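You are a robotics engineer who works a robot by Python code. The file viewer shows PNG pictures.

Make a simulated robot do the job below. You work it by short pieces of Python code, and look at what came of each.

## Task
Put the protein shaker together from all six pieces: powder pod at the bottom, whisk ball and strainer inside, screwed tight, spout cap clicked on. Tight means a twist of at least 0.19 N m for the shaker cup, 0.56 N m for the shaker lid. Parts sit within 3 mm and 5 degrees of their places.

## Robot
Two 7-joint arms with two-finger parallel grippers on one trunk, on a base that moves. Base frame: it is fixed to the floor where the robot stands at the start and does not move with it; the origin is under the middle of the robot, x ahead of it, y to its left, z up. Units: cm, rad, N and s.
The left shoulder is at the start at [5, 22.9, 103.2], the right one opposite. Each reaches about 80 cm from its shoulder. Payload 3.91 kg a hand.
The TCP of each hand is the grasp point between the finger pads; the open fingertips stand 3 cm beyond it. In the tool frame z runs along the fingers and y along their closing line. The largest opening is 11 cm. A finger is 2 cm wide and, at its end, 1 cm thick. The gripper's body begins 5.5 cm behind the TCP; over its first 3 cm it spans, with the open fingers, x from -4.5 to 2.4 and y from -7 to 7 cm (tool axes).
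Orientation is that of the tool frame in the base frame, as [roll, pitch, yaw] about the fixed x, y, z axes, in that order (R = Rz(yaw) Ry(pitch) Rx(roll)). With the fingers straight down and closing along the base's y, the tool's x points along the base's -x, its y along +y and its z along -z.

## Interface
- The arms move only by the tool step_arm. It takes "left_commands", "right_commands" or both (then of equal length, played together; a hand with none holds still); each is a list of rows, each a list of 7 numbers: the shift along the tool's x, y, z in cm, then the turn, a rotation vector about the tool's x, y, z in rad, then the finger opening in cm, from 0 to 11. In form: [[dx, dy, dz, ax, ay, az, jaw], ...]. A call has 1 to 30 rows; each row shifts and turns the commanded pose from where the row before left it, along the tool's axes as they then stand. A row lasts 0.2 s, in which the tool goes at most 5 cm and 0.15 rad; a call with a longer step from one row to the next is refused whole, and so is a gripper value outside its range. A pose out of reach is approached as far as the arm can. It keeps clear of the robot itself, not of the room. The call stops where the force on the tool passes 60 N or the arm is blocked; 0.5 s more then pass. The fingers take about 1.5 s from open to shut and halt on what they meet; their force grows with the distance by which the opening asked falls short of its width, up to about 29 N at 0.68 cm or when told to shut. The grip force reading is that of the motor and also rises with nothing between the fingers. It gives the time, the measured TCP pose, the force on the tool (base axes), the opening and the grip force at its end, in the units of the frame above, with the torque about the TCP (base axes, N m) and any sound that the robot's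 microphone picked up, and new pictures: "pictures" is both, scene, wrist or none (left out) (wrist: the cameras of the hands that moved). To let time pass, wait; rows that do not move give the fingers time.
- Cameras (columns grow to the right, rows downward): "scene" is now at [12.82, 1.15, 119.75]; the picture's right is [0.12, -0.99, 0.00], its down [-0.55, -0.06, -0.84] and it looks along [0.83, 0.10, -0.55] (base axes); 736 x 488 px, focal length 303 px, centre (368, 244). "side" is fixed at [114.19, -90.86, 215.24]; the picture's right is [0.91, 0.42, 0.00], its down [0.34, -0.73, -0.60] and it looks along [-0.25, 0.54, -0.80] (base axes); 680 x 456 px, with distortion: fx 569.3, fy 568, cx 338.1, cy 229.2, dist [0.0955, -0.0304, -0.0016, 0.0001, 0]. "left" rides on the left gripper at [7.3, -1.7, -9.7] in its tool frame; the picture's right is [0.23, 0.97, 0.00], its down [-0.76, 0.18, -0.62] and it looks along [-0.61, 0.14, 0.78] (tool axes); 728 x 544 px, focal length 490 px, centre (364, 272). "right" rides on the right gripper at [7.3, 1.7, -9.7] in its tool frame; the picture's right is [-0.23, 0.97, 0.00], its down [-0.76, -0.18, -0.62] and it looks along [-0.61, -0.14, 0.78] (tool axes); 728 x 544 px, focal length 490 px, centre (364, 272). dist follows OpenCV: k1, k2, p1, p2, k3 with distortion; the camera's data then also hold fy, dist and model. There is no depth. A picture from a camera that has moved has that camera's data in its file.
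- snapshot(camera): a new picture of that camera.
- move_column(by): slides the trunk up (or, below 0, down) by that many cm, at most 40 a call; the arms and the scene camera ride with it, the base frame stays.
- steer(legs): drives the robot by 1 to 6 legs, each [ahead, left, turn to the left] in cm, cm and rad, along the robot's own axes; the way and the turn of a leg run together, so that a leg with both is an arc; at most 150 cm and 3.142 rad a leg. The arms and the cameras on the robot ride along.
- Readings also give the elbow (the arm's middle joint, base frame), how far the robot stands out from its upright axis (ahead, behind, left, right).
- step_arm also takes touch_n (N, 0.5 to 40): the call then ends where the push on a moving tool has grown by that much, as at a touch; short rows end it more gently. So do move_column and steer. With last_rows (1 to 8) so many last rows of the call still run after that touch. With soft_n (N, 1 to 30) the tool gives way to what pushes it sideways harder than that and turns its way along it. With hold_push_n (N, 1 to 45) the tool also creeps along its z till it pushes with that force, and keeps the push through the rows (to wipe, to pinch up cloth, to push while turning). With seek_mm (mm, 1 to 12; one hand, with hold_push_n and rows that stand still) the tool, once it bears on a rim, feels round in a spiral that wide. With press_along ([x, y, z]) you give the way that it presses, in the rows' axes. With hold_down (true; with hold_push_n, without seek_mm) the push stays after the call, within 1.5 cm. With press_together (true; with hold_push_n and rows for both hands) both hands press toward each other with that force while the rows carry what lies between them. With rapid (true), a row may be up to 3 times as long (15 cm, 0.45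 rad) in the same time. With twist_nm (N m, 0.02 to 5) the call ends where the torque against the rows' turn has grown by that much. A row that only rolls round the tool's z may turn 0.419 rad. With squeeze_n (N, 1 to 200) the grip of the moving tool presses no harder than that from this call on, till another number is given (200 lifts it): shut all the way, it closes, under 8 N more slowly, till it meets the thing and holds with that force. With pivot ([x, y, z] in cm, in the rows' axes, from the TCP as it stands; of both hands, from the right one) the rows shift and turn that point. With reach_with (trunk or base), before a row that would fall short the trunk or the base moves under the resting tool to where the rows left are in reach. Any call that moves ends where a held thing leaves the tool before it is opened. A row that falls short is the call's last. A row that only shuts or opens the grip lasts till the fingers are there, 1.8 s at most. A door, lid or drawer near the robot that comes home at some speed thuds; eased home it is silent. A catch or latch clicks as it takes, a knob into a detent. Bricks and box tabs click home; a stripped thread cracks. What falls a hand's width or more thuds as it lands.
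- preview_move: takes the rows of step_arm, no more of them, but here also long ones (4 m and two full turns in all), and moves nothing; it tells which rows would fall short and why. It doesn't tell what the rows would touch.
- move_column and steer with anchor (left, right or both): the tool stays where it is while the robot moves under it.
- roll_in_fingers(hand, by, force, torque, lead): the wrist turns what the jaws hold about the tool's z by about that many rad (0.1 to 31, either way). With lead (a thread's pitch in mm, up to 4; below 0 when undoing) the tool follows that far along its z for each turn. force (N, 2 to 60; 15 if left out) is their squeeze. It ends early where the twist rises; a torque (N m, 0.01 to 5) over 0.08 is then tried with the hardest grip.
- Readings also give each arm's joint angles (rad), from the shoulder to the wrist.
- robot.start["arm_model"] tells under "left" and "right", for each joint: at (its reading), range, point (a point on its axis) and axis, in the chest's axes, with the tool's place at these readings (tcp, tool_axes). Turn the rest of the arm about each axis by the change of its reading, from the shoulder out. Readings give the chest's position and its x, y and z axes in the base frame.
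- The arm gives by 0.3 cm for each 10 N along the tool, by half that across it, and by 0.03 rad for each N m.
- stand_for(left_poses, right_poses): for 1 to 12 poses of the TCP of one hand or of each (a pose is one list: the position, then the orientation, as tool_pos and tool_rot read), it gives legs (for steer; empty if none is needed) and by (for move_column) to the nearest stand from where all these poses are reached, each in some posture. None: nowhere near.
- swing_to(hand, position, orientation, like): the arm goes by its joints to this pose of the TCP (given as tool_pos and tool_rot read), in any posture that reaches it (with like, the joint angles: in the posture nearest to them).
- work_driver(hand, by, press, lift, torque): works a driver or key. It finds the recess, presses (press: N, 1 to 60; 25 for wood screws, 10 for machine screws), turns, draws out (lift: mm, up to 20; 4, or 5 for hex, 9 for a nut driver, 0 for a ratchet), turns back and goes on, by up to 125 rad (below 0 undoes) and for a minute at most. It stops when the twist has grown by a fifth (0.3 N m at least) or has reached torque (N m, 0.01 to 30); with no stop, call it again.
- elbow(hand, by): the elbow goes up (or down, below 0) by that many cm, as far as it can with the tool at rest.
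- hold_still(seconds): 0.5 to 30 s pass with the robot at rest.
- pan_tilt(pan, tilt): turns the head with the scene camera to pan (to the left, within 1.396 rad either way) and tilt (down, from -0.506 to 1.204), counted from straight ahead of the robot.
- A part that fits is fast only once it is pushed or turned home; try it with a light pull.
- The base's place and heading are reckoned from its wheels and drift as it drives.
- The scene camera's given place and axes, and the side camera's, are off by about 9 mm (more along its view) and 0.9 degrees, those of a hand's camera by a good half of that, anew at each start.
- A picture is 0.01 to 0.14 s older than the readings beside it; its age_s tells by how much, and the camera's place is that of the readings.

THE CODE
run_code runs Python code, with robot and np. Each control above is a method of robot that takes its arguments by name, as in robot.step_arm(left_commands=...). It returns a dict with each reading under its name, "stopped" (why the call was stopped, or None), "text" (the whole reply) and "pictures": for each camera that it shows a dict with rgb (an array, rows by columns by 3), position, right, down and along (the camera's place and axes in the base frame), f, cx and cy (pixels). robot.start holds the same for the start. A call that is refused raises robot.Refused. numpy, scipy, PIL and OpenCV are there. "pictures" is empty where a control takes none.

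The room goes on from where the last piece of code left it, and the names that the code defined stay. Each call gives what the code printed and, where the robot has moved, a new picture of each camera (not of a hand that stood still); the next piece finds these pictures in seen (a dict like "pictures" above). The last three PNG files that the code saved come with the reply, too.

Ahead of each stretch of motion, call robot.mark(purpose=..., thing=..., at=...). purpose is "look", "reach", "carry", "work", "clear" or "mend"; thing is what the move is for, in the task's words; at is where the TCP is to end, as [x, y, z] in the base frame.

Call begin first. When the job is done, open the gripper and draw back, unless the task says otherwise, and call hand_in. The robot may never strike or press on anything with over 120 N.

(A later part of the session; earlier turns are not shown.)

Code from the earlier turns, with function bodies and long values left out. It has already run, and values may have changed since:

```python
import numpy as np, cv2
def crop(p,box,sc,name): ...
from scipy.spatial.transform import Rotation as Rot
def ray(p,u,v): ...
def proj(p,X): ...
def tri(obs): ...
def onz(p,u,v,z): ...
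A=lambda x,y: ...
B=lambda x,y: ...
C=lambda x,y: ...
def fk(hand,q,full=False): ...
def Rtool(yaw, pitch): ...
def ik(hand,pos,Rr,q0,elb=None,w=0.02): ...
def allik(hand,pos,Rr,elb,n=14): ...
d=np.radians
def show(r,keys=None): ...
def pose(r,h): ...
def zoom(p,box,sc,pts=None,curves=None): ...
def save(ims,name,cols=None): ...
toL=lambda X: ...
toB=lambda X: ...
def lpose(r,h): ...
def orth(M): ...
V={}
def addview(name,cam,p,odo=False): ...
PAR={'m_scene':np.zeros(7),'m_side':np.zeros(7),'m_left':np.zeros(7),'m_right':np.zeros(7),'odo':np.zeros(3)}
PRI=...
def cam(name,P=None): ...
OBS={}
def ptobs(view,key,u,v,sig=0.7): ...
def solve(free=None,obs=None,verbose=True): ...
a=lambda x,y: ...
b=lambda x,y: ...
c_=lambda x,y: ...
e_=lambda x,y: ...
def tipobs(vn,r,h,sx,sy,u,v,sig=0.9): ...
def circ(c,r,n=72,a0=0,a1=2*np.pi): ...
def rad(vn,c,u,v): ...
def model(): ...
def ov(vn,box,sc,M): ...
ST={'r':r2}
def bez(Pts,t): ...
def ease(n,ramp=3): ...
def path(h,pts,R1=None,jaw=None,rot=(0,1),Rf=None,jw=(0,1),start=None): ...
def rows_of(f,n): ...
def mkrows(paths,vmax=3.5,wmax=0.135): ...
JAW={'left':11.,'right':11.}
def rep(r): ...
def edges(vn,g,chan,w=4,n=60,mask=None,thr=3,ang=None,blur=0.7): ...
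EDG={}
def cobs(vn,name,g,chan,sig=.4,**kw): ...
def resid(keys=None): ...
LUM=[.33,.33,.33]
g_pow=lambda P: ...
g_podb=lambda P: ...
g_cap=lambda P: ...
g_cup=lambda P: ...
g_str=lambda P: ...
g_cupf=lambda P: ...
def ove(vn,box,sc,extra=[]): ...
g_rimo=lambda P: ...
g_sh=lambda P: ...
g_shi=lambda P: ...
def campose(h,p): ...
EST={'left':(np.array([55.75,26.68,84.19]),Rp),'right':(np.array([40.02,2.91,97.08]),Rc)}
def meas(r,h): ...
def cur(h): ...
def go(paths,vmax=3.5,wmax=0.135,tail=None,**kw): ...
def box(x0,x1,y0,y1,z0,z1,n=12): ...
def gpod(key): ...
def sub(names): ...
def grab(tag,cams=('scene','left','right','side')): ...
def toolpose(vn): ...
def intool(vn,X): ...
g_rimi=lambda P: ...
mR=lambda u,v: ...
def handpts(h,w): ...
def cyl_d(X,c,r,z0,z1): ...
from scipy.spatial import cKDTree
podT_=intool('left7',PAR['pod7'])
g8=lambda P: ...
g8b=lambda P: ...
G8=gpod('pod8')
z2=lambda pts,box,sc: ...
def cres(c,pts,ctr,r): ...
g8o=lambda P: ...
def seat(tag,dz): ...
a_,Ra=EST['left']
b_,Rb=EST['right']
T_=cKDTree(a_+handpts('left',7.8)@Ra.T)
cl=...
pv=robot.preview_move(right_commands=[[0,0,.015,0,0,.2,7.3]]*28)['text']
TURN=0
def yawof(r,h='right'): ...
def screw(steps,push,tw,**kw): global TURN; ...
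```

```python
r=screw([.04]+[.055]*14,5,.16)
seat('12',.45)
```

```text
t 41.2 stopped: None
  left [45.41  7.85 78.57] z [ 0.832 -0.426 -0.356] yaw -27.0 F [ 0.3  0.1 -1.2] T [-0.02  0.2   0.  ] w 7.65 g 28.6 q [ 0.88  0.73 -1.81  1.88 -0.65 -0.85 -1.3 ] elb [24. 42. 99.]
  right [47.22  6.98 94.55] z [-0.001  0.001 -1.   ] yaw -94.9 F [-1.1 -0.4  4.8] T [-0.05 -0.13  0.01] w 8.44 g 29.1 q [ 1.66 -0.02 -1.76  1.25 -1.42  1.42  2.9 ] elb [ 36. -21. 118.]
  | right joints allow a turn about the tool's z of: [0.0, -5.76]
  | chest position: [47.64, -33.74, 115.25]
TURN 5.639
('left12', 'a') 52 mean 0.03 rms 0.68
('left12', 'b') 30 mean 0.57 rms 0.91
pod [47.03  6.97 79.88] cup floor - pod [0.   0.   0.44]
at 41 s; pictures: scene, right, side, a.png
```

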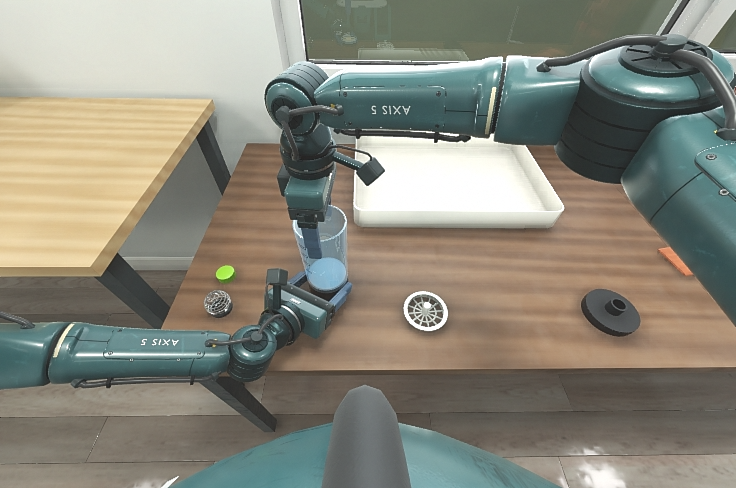

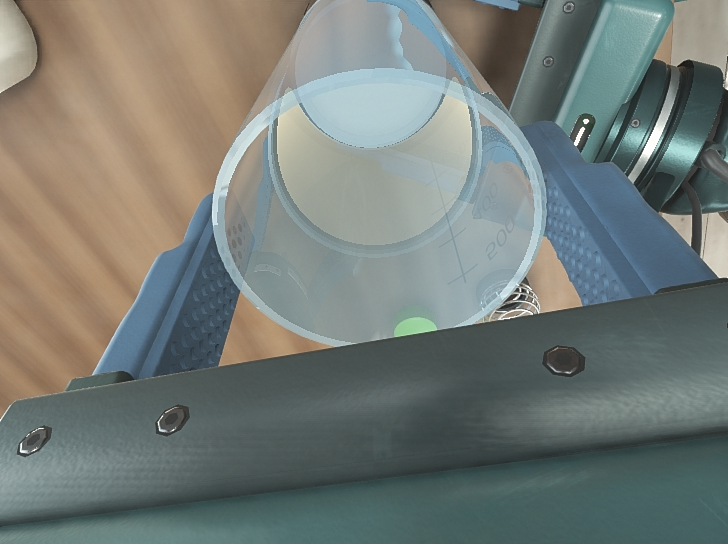

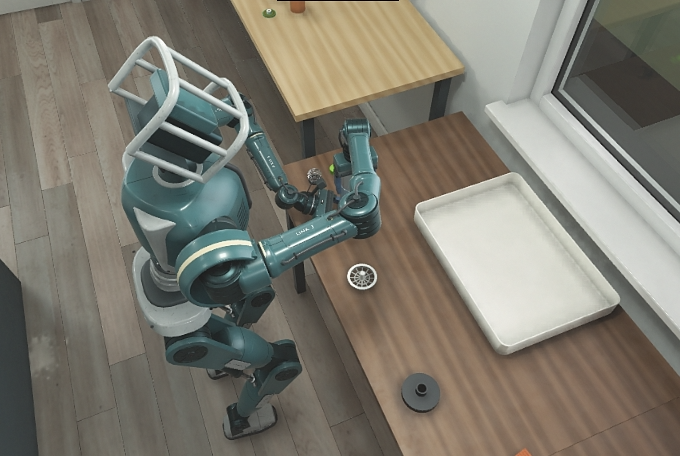

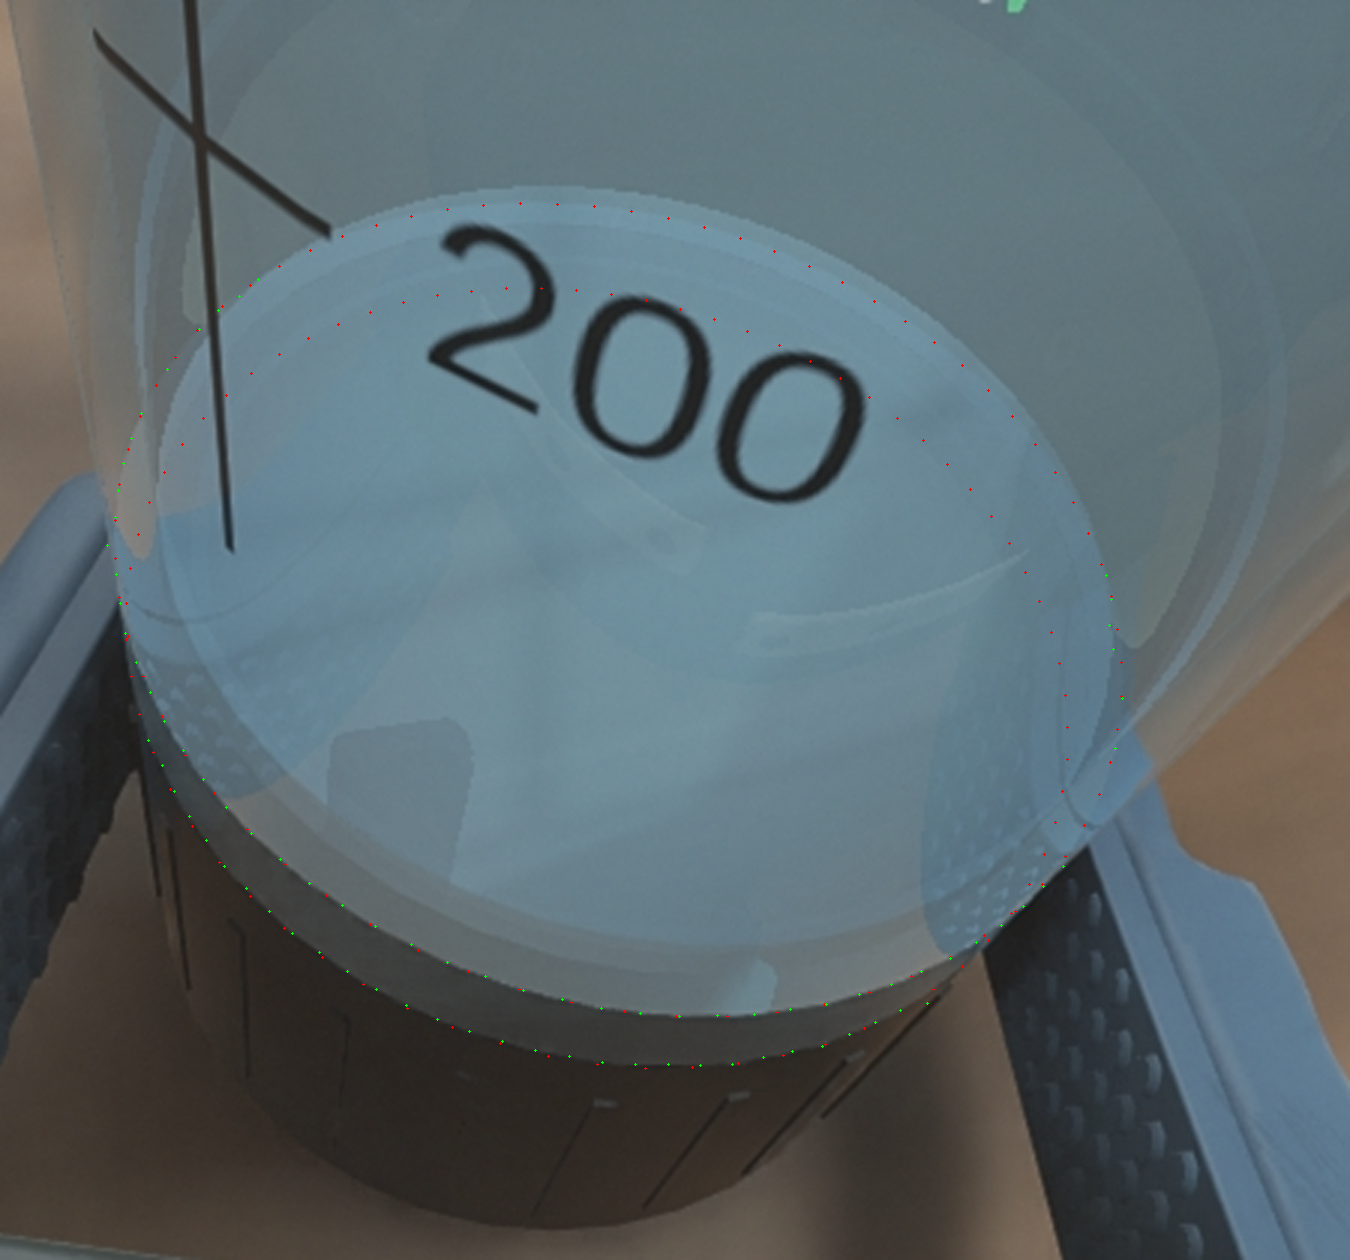

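```python
def regrip(back,wopen,wshut):
    n=int(np.ceil(back/.3))+2;st=np.diff(ease(n,2.5))*back
    rows=[[0,0,0,0,0,0,wopen]]+[[0,0,0,0,0,-float(a),wopen] for a in st]+[[0,0,0,0,0,0,wopen],[0,0,0,0,0,0,wshut]]
    JAW['right']=wshut
    return rep(robot.step_arm(right_commands=rows))
r=regrip(1.7,9.5,7.3)
r=screw([.04]+[.055]*8+[.045]*21,5,.2)
seat('13',.4)
```

```text
t 44.5 stopped: None
  left [45.42  7.86 78.57] z [ 0.832 -0.425 -0.356] yaw -27.0 F [-0.1  0.1 -0.8] T [-0.03  0.08  0.05] w 7.65 g 28.7 q [ 0.88  0.73 -1.81  1.88 -0.66 -0.85 -1.3 ] elb [24. 42. 99.]
  right [47.18  6.92 94.24] z [-0.002 -0.006 -1.   ] yaw 2.7 F [ 0.1 -0.6  0.6] T [-0.05 -0.03 -0.01] w 8.39 g 29.0 q [ 1.62 -0.01 -1.71  1.25 -1.48  1.46  1.21] elb [ 36. -21. 116.]
  | left_mean force: [-0.24, 0.22, -0.11]
  | right_mean force: [0.57, -0.22, -0.18]
  | right joints allow a turn about the tool's z of: [1.745, -4.189]
  | chest position: [47.66, -33.72, 115.25]
t 47.1 stopped: stopped in row 8 (right hand): the torque grew by the amount asked; the commanded pose is now the measured one
  left [45.42  7.87 78.57] z [ 0.832 -0.426 -0.356] yaw -27.1 F [-0.  -0.3  0.2] T [-0.02 -0.04  0.06] w 7.65 g 29.5 q [ 0.88  0.73 -1.81  1.88 -0.65 -0.85 -1.3 ] elb [23. 42. 99.]
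  right [47.18  6.92 94.22] z [-0.003 -0.002 -1.   ] yaw -18.3 F [ 0.3 -0.1  0.3] T [ 0.05 -0.01 -0.08] w 8.38 g 28.9 q [ 1.63 -0.01 -1.71  1.25 -1.47  1.45  1.57] elb [ 36. -21. 117.]
  | right joints allow a turn about the tool's z of: [1.396, -4.538]
  | chest position: [47.66, -33.71, 115.24]
  | stopped in row 8 (right hand): the torque grew by the amount asked; the commanded pose is now the measured one
TURN 6.005
('left13', 'a') 52 mean 0.07 rms 0.82
('left13', 'b') 30 mean 0.27 rms 0.65
pod [47.03  6.97 79.89] cup floor - pod [ 0.  -0.   0.4]
at 47 s; pictures: scene, right, side, a.png
```

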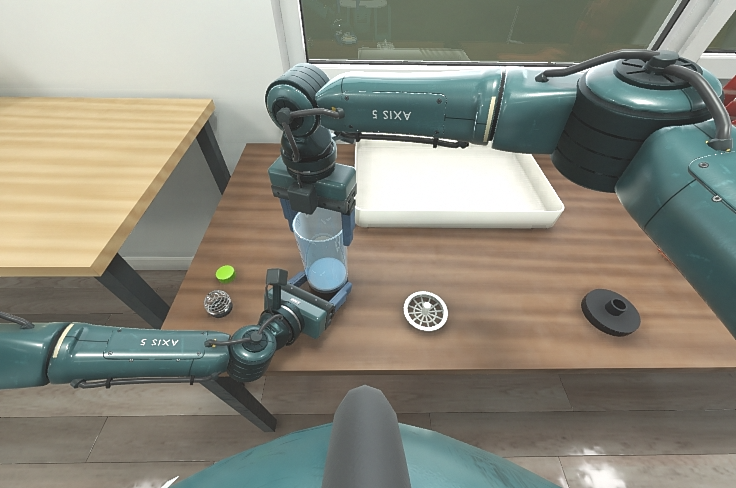

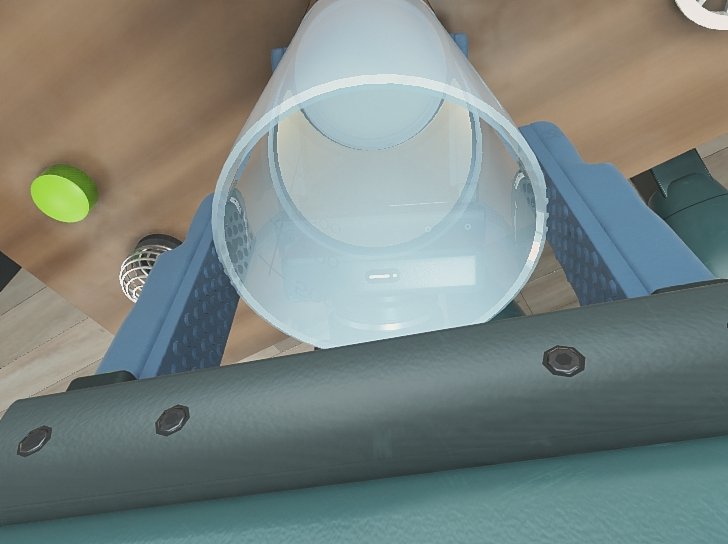

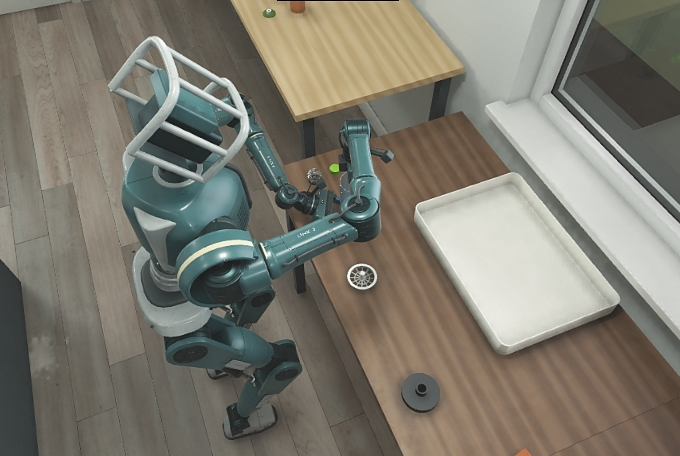

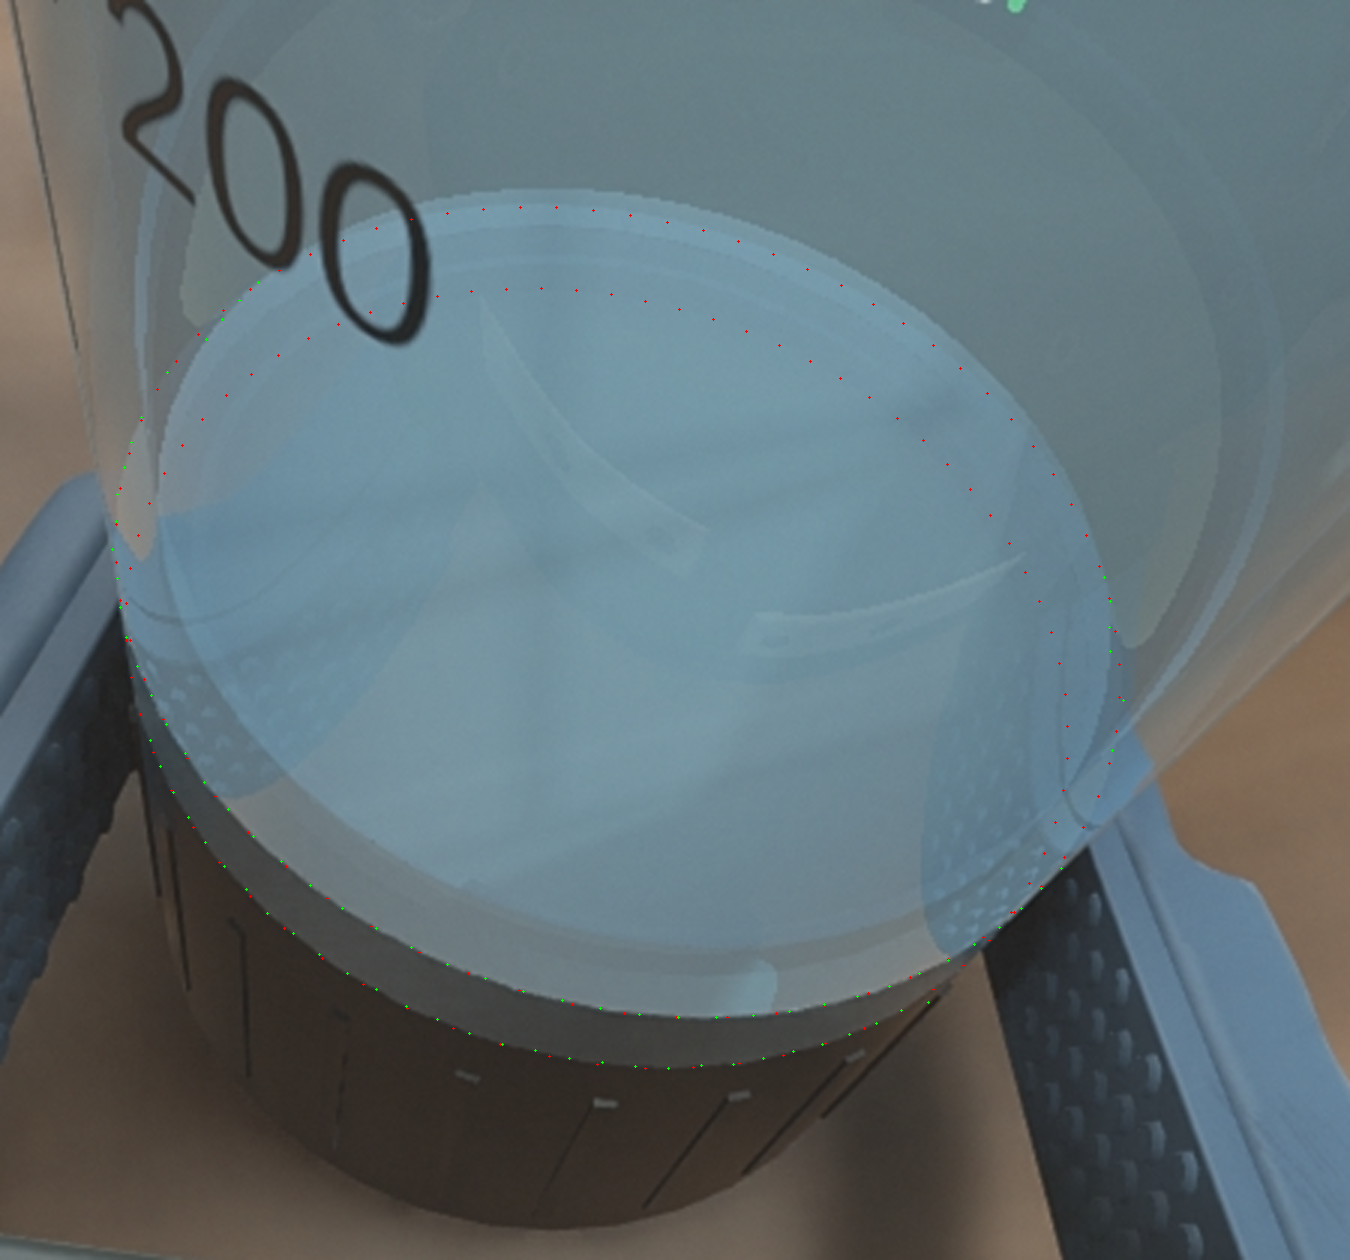

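```python
def nudge(steps,tw):
    global TURN
    y0=yawof(ST['r'])
    r=rep(robot.step_arm(right_commands=[[0,0,float(a)*.064,0,0,float(a),JAW['right']] for a in steps],twist_nm=tw))
    TURN+=(y0-yawof(r)+.5)%(2*np.pi)-.5;print('TURN',round(TURN,3));return r
r=nudge([.015]*5,.42)
```

```text
t 49.1 stopped: None
  left [45.38  7.85 78.58] z [ 0.831 -0.43  -0.354] yaw -27.2 F [ 0.3  1.6 -0.1] T [-0.11 -0.02 -0.23] w 7.65 g 29.1 q [ 0.88  0.73 -1.81  1.88 -0.66 -0.85 -1.3 ] elb [23. 42. 99.]
  right [47.14  6.94 94.22] z [-0.001 -0.005 -1.   ] yaw -22.2 F [-0.2 -1.1  0. ] T [-0.08  0.02  0.23] w 8.38 g 28.6 q [ 1.63 -0.01 -1.72  1.25 -1.47  1.46  1.64] elb [ 36. -21. 117.]
  | right joints allow a turn about the tool's z of: [1.396, -4.538]
  | chest position: [47.67, -33.72, 115.25]
TURN 6.072
at 49 s; pictures: scene, right, side
```

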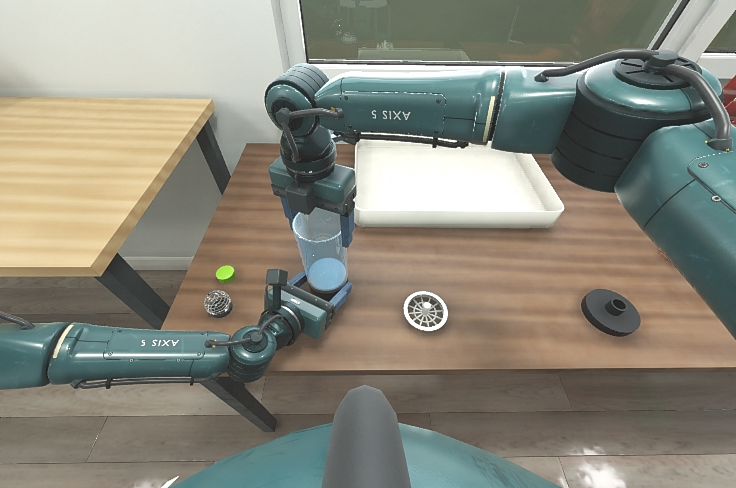

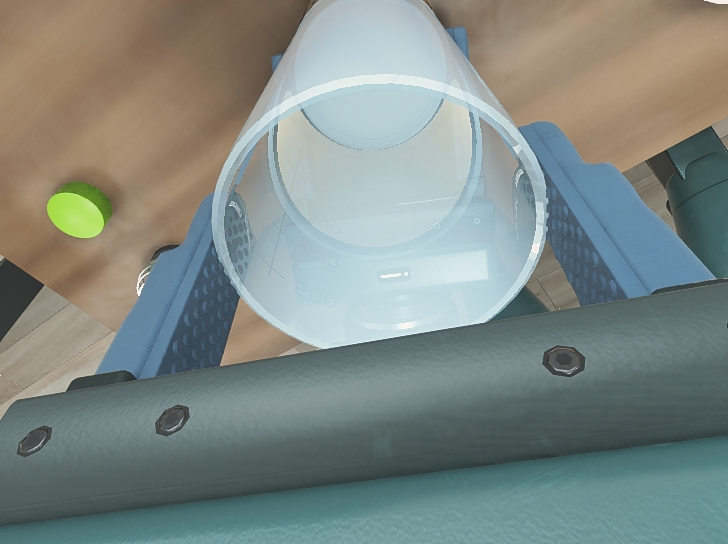

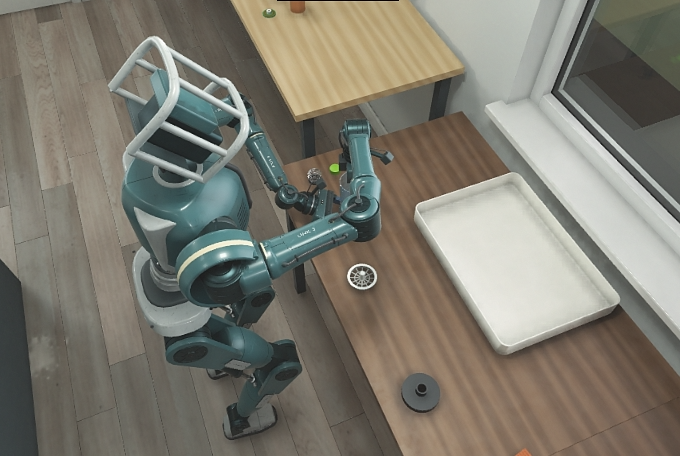

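```python
r=nudge([.018]*5,.14)
```

```text
t 50.8 stopped: None
  left [45.47  7.77 78.75] z [ 0.83  -0.429 -0.356] yaw -27.2 F [ 0.9  1.2 -0.3] T [-0.09  0.07 -0.29] w 7.65 g 29.8 q [ 0.88  0.73 -1.81  1.88 -0.66 -0.84 -1.3 ] elb [23. 42. 99.]
  right [47.15  6.91 94.22] z [-0.003 -0.005 -1.   ] yaw -27.0 F [-0.1 -0.5  0. ] T [ 0.07 -0.    0.34] w 8.38 g 28.9 q [ 1.63 -0.01 -1.72  1.25 -1.46  1.45  1.73] elb [ 36. -21. 117.]
  | right joints allow a turn about the tool's z of: [1.222, -4.712]
  | chest position: [47.66, -33.71, 115.25]
TURN 6.157
at 51 s; pictures: scene, right, side
```

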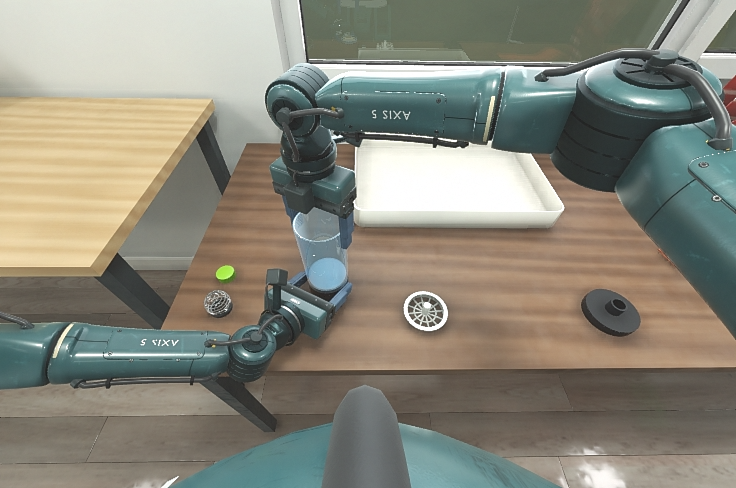

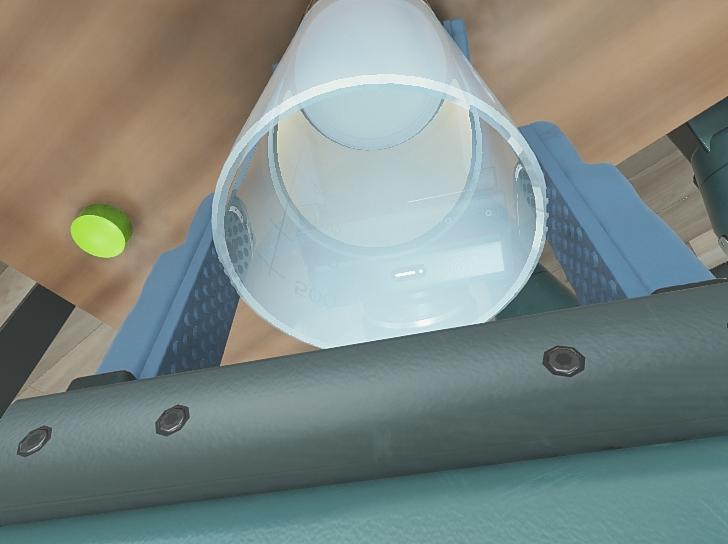

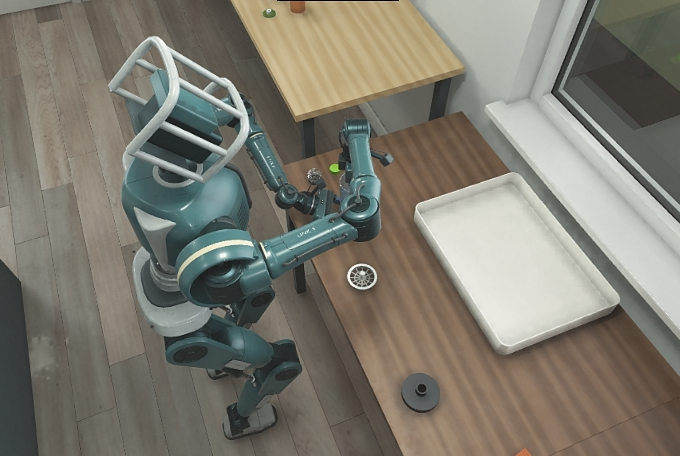

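```python
grab('14')
save([zoom(V['right10'],(70,160,210,285),6),zoom(V['scene14'],(395,285,455,340),13),zoom(V['side14'],(338,255,388,300),15),zoom(V['scene0'],(418,225,468,260),16)],'a.png',2)
save([zoom(V['right8'],(600,120,720,225),6),zoom(V['right9'],(610,130,728,235),6),zoom(V['left14'],(628,190,728,330),5),zoom(V['scene14'],(195,255,245,325),10)],'b.png',2)
```

```text
at 51 s; pictures: a.png, b.png
```

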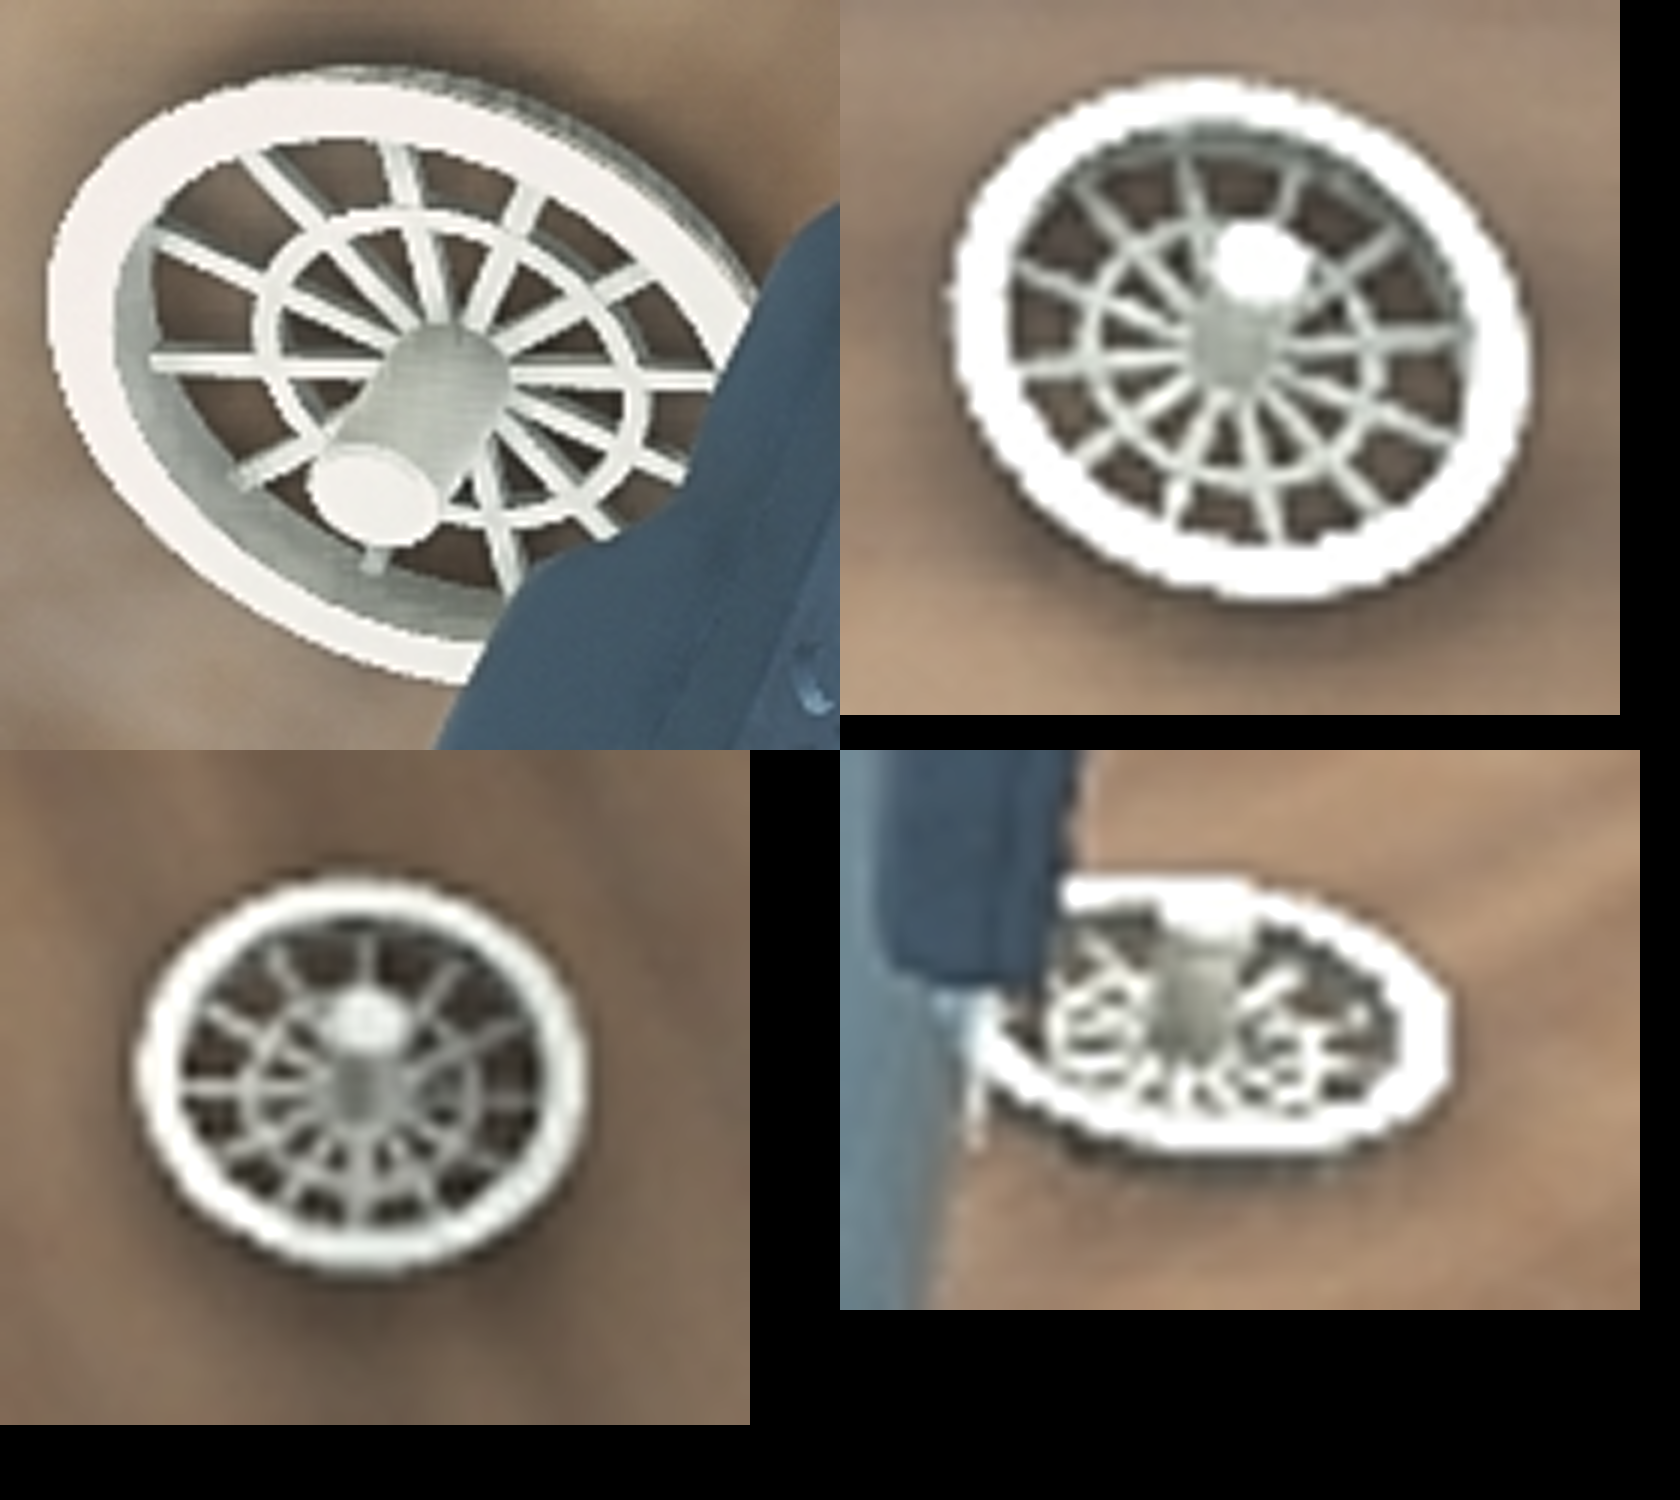

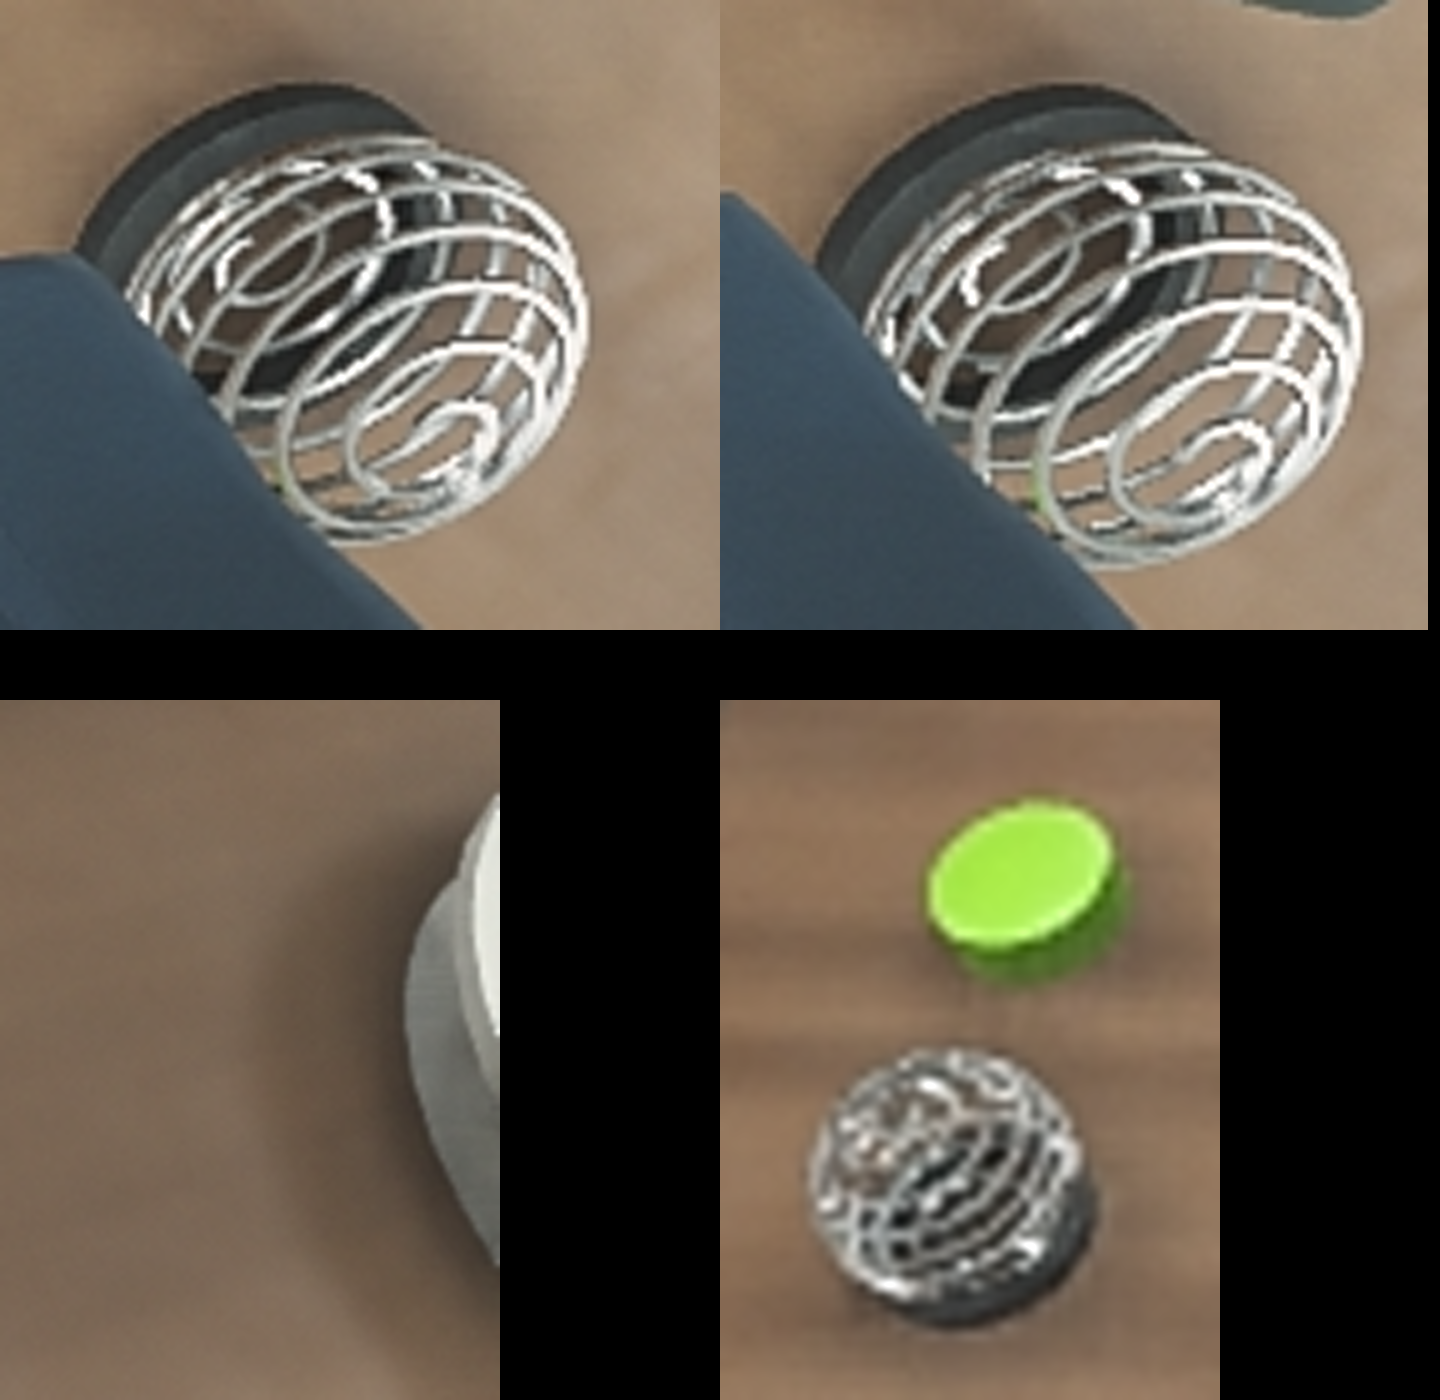

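```python
PAR['knob']=np.array([1.3,.75]);g_knob=lambda P:(P['p_str']+[0,0,P['knob'][0]],P['knob'][1])
for vn,(u,v) in (('right10',z2([(375,497)],(70,160),6)[0]),('scene14',z2([(1258-840,260)],(395,285),13)[0]),('side14',z2([(367,1020-750)],(338,255),15)[0])):
    ptobs(vn,lambda P:g_knob(P)[0],u,v,.6)
ptobs('right8','p_ball',*z2([(355,340)],(600,120),6)[0],1.5);ptobs('right9','p_ball',*z2([(1112-720,354)],(610,130),6)[0],1.5)
PAR['axis']=np.array([47.1,7.0,94.4]);g_ax=lambda P:(P['axis'],P['cupr'][0])
def used():
    vs={v for v,_ in OBS.values()}
    return [k for k in PAR if (k[2:] in vs if k[:2]=='e_' else k not in('pod7','pod8','cf8','cs','cup8'))]
for it,w in enumerate((6,3)):
    cobs('right10','str',g_str,LUM,w=w,thr=8,mask=lambda u,v:u<118 or(v>240 and u<143))
    cobs('right10','knob',g_knob,LUM,w=3,thr=5,n=24) if it else None
    for vn in('right13','right14'): cobs(vn,'cap',g_cap,[0,1,0],w=w,thr=6)
    for vn in('right13','right14'): cobs(vn,'ax',g_ax,[0,0,1],w=w,thr=6,mask=mR)
    solve(used(),verbose=it==1)
resid([k for k in EDG if k[0] in('right10','right13','right14','right1')])
print({k:v.round(3).tolist() for k,v in PAR.items() if k[:2]=='e_' and k in used()})
```

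```text
no edges right10 knob
rms 0.43
m_scene [0.067, -0.801, 1.311, 0.001, 0.01, -0.009, 0.003] +- [0.07, 0.075, 0.101, 0.001, 0.001, 0.001, 0.003]
m_side [0.736, 0.134, 1.367, -0.007, -0.006, -0.009, 0.002] +- [0.632, 0.614, 0.836, 0.004, 0.004, 0.003, 0.004]
m_left [0.475, -0.448, 0.559, 0.009, -0.004, 0.0, 0.003] +- [0.019, 0.04, 0.073, 0.001, 0.001, 0.001, 0.002]
m_right [-0.45, 0.579, -0.292, 0.002, 0.004, 0.002, -0.002] +- [0.022, 0.038, 0.079, 0.001, 0.001, 0.001, 0.003]
odo [0.058, -0.472, 0.004] +- [0.059, 0.115, 0.002]
tip [0.967, 5.58, 2.979] +- [0.008, 0.019, 0.049]
p_pod [65.561, 29.298, 80.081] +- [0.055, 0.033, 0.08]
p_cap [50.006, 28.931, 76.562] +- [0.039, 0.038, 0.08]
p_ball [42.46, 27.768, 77.435] +- [0.05, 0.059, 0.101]
p_cup [40.132, 2.909, 89.854] +- [0.038, 0.028, 0.075]
p_cupf [40.143, 2.923, 75.911] +- [0.039, 0.031, 0.131]
p_str [41.6, -11.982, 76.334] +- [0.051, 0.04, 0.12]
p_spout [41.594, -47.884, 78.82] +- [0.167, 0.212, 0.238]
p_c1 [30.258, 37.309, 75.256] +- [0.114, 0.135, 0.152]
p_c2 [101.622, 38.147, 75.257] +- [0.279, 0.139, 0.164]
p_c3 [42.952, 44.736, 87.569] +- [0.076, 0.079, 0.144]
zt [75.308] +- [0.092]
podr [3.295, 3.872] +- [0.017, 0.022]
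capr [1.787] +- [0.006]
cupr [4.287, 3.684] +- [0.014, 0.026]
strr [4.23] +- [0.021]
pods [0.286, 3.382, 0.781, 3.878] +- [0.036, 0.041, 0.033, 0.012]
pod2 [60.883, 27.881, 80.02] +- [0.083, 0.064, 0.081]
rimi [3.277] +- [0.026]
knob [1.824, -10228818.173] +- [0.064, 0.0]
axis [47.032, 6.996, 94.373] +- [0.042, 0.045, 0.081]
('right1', 'str') 30 mean 0.03 rms 0.13
('right10', 'str') 26 mean -0.04 rms 0.16
('right13', 'cap') 60 mean -0.02 rms 0.11
('right14', 'cap') 60 mean -0.06 rms 0.12
('right13', 'ax') 47 mean -0.01 rms 0.54
('right14', 'ax') 47 mean 0.05 rms 0.54
{'e_left3': [0.041, 0.048, -0.021, 0.0, -0.0, -0.0], 'e_scene4': [-0.002, 0.002, -0.002, 0.0, 0.0, 0.0], 'e_left4': [-0.036, -0.048, 0.067, -0.0, -0.001, -0.0], 'e_right4': [-0.043, 0.005, 0.064, 0.001, 0.0, 0.0], 'e_right5': [-0.042, -0.034, -0.077, -0.0, 0.0, -0.0], 'e_left6': [0.0, 0.0, 0.0, -0.0, 0.0, 0.0], 'e_right6': [-0.024, -0.036, -0.002, -0.0, 0.001, -0.0], 'e_right8': [0.018, 0.009, 0.008, 0.0, -0.0, -0.0], 'e_right9': [0.01, 0.02, 0.019, 0.0, -0.0, -0.0], 'e_right10': [-0.064, 0.086, -0.079, 0.001, 0.0, -0.0], 'e_right13': [-0.123, 0.042, 0.011, 0.001, 0.0, -0.0], 'e_scene14': [-0.001, -0.003, 0.0, -0.0, 0.0, -0.0], 'e_right14': [0.066, -0.025, -0.001, -0.0, 0.0, 0.0]}
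at 51 s; pictures: none, as the robot has not moved
```

```python
PAR['knob'][1]=.75;PRI['knob']=(np.array([1.8,.75]),[.5,.1])
for h in EST: EST[h]=meas(ST['r'],h)
EST['left']=(np.array([45.40,7.85,78.65]),EST['left'][1])
pl,Rl=EST['left'];pr,Rr_=EST['right']
AX=PAR['axis'].copy();ball=PAR['p_ball'].copy();stn=PAR['p_str'].copy()
sm=lambda s:s*s*(3-2*s)*.5+.5*s
paths={'left':path('left',[pl-9*Rl[:,2]+[0,0,1],[33,17,90],[40,28,92],[*ball[:2],89],[*ball[:2],85.5]],Rf=lambda s:Rtool(d(-27+27*s),d(21+69*sm(s))),rot=(.12,.92),jaw=6.6,jw=(.4,.9)),
       'right':path('right',[pr+[0,0,9],pr+[0,-4,10],[*stn[:2]+[1,0],102],[*stn[:2],91],[*stn[:2],84]],Rf=lambda s:Rtool(d(-27+107*s),d(90)),rot=(.08,.97),jaw=3.6,jw=(.35,.9))}
JAW.update(left=9.6,right=9.8)
def mk(): return {'left':path('left',[pl-9*Rl[:,2]+[0,0,1],[33,17,90],[40,28,92],[*ball[:2],89],[*ball[:2],85.5]],Rf=lambda s:Rtool(d(-27+27*s),d(21+69*sm(s))),rot=(.12,.92),jaw=6.6,jw=(.4,.9)),
       'right':path('right',[pr+[0,0,9],pr+[0,-2,10],[*stn[:2]+[1,0],102],[*stn[:2],91],[*stn[:2],84]],Rf=lambda s:Rtool(d(-27+107*s),d(90)),rot=(.08,.97),jaw=3.6,jw=(.35,.9))}
paths=mk()
def clear(paths,obst,n=21):
    out={}
    for t in np.linspace(0,1,n):
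        X={}
        for h in('left','right'):
            p,Rr,j=paths[h](t) if h in paths else (*EST[h],ST['r'][h+'_gripper_width'])
            X[h]=p+handpts(h,j)@Rr.T
            if h in paths:
                for k,o in obst.items(): out.setdefault(h+'-'+k,[]).append(cyl_d(X[h],*o))
                out.setdefault(h+'-table',[]).append(X[h][:,2].min()-75.2)
        out.setdefault('hands',[]).append(cKDTree(X['left']).query(X['right'])[0].min())
    for k,v in out.items():
        if min(v)<6: print(k,np.round(v,1).tolist())
OB={'cup':(AX,4.3,84,94.4),'pod':(AX,4.0,75,84),'ball':(ball,2.3,75,79.8),'cap':(PAR['p_cap'],1.8,75,76.6)}
clear(paths,OB)
rows=mkrows(paths);print(len(rows['left_commands']),robot.preview_move(**rows)['text'])
```

```text
left-cup [1.8, 3.6, 3.1, 2.5, 2.5, 3.2, 4.0, 4.7, 5.4, 6.2, 7.1, 8.0, 8.9, 9.5, 9.4, 9.4, 9.5, 9.6, 9.6, 9.6, 9.6]
left-pod [0.8, 0.8, 1.2, 1.9, 2.7, 3.5, 4.4, 5.3, 6.2, 7.1, 8.0, 8.9, 9.8, 10.5, 11.2, 11.8, 12.2, 12.6, 12.8, 12.6, 12.2]
left-ball [7.1, 7.0, 6.9, 6.8, 7.2, 7.0, 6.4, 5.7, 5.5, 5.7, 6.0, 6.3, 6.5, 6.5, 6.3, 6.1, 5.7, 5.1, 4.5, 3.7, 2.9]
left-table [1.2, 2.3, 3.5, 4.9, 6.0, 7.1, 8.0, 8.9, 9.6, 10.2, 10.6, 10.9, 11.1, 11.1, 10.9, 10.6, 10.2, 9.6, 8.9, 8.2, 7.3]
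right-cup [0.6, 0.5, 0.8, 2.0, 3.0, 3.8, 4.2, 4.3, 4.1, 3.7, 3.5, 4.6, 6.3, 8.2, 9.9, 10.3, 9.0, 7.9, 6.8, 5.7, 5.0]
right-table [16.1, 18.2, 19.9, 21.2, 22.2, 23.0, 23.4, 23.5, 23.3, 22.9, 22.2, 21.3, 20.1, 18.7, 17.1, 15.4, 13.5, 11.6, 9.6, 7.6, 5.8]
19 every row is in reach
at 51 s; pictures: scene, side
```

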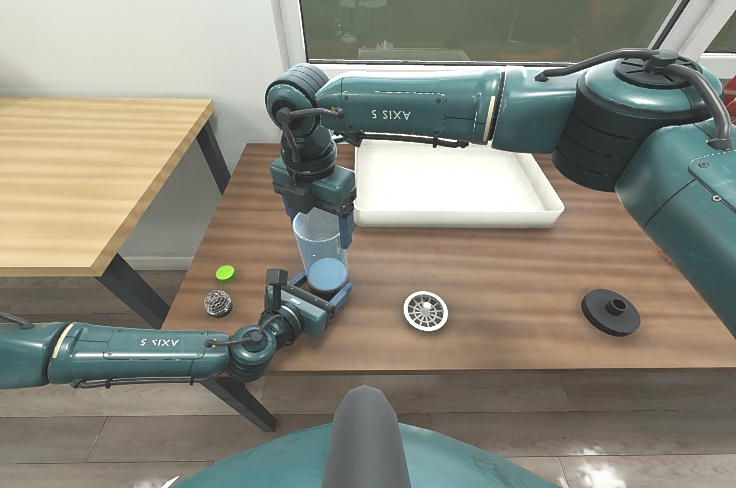

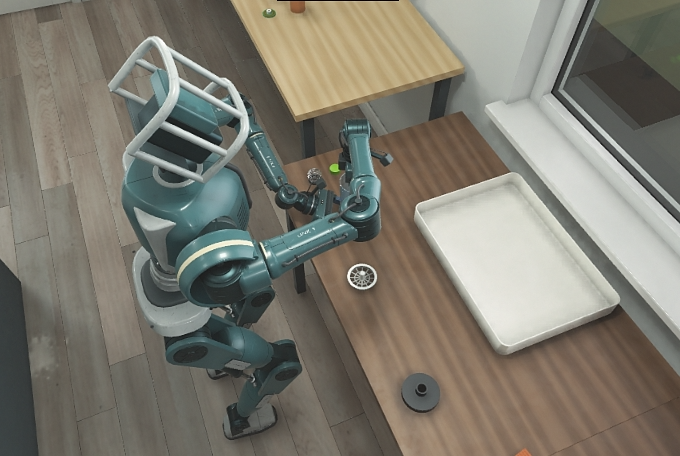

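```python
Z=[0,0,0,0,0,0]
robot.mark(purpose='clear',thing='shaker cup and powder pod',at=toB(pr).tolist())
r=rep(robot.step_arm(left_commands=[Z+[6.6],Z+[9.6]],right_commands=[Z+[9.8],Z+[9.8]]))
assert r['left_gripper_width']>9.2 and r['right_gripper_width']>9.5
robot.mark(purpose='reach',thing='whisk ball and strainer',at=toB(ball+[0,0,2.1]).tolist())
r=go(paths)
grab('15')
```

```text
t 52.3 stopped: None
  left [45.49  7.79 78.74] z [ 0.83  -0.43  -0.355] yaw -27.3 F [ 0.8 -0.1  0.2] T [ 0.01 -0.    0.  ] w 9.62 g 0.0 q [ 0.88  0.73 -1.81  1.88 -0.66 -0.85 -1.31] elb [23. 42. 99.]
  right [47.15  6.91 94.22] z [-0.003 -0.004 -1.   ] yaw -27.7 F [-0.6  0.7 -0.2] T [ 0.01 -0.01  0.  ] w 9.84 g 0.0 q [ 1.63 -0.01 -1.72  1.25 -1.46  1.45  1.74] elb [ 36. -21. 117.]
  | left_mean force: [-0.22, 0.6, 0.2]
  | right_mean force: [0.07, -0.36, 0.02]
  | left joints allow a turn about the tool's z of: [2.269, -5.585]
  | right joints allow a turn about the tool's z of: [1.222, -4.712]
  | chest position: [47.66, -33.72, 115.25]
t 56.5 stopped: None
  left [42.57 27.85 85.52] z [ 0.003  0.003 -1.   ] yaw -0.3 F [-0.3  0.2  0.4] T [-0.04  0.    0.  ] w 6.59 g 0.0 q [ 1.46  1.03 -1.78  1.88  1.42 -1.3  -2.28] elb [ 23.  48. 113.]
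  right [ 41.4  -11.79  84.03] z [-0.001  0.    -1.   ] yaw 79.4 F [-0.4 -0.5 -0.1] T [0.   0.01 0.02] w 3.63 g 0.1 q [ 1.45  0.6  -1.82  1.85 -1.76  1.3  -0.1 ] elb [ 32. -39. 112.]
  | left joints allow a turn about the tool's z of: [0.698, -5.236]
  | right joints allow a turn about the tool's z of: [3.142, -2.793]
  | chest position: [47.66, -33.72, 115.19]
  est left [42.51 27.78 85.57] meas-cmd [0.11 0.02 0.14]
  est right [ 41.5  -11.92  84.03] meas-cmd [-0.19  0.13  0.06]
at 57 s; pictures: scene, right, left, side
```

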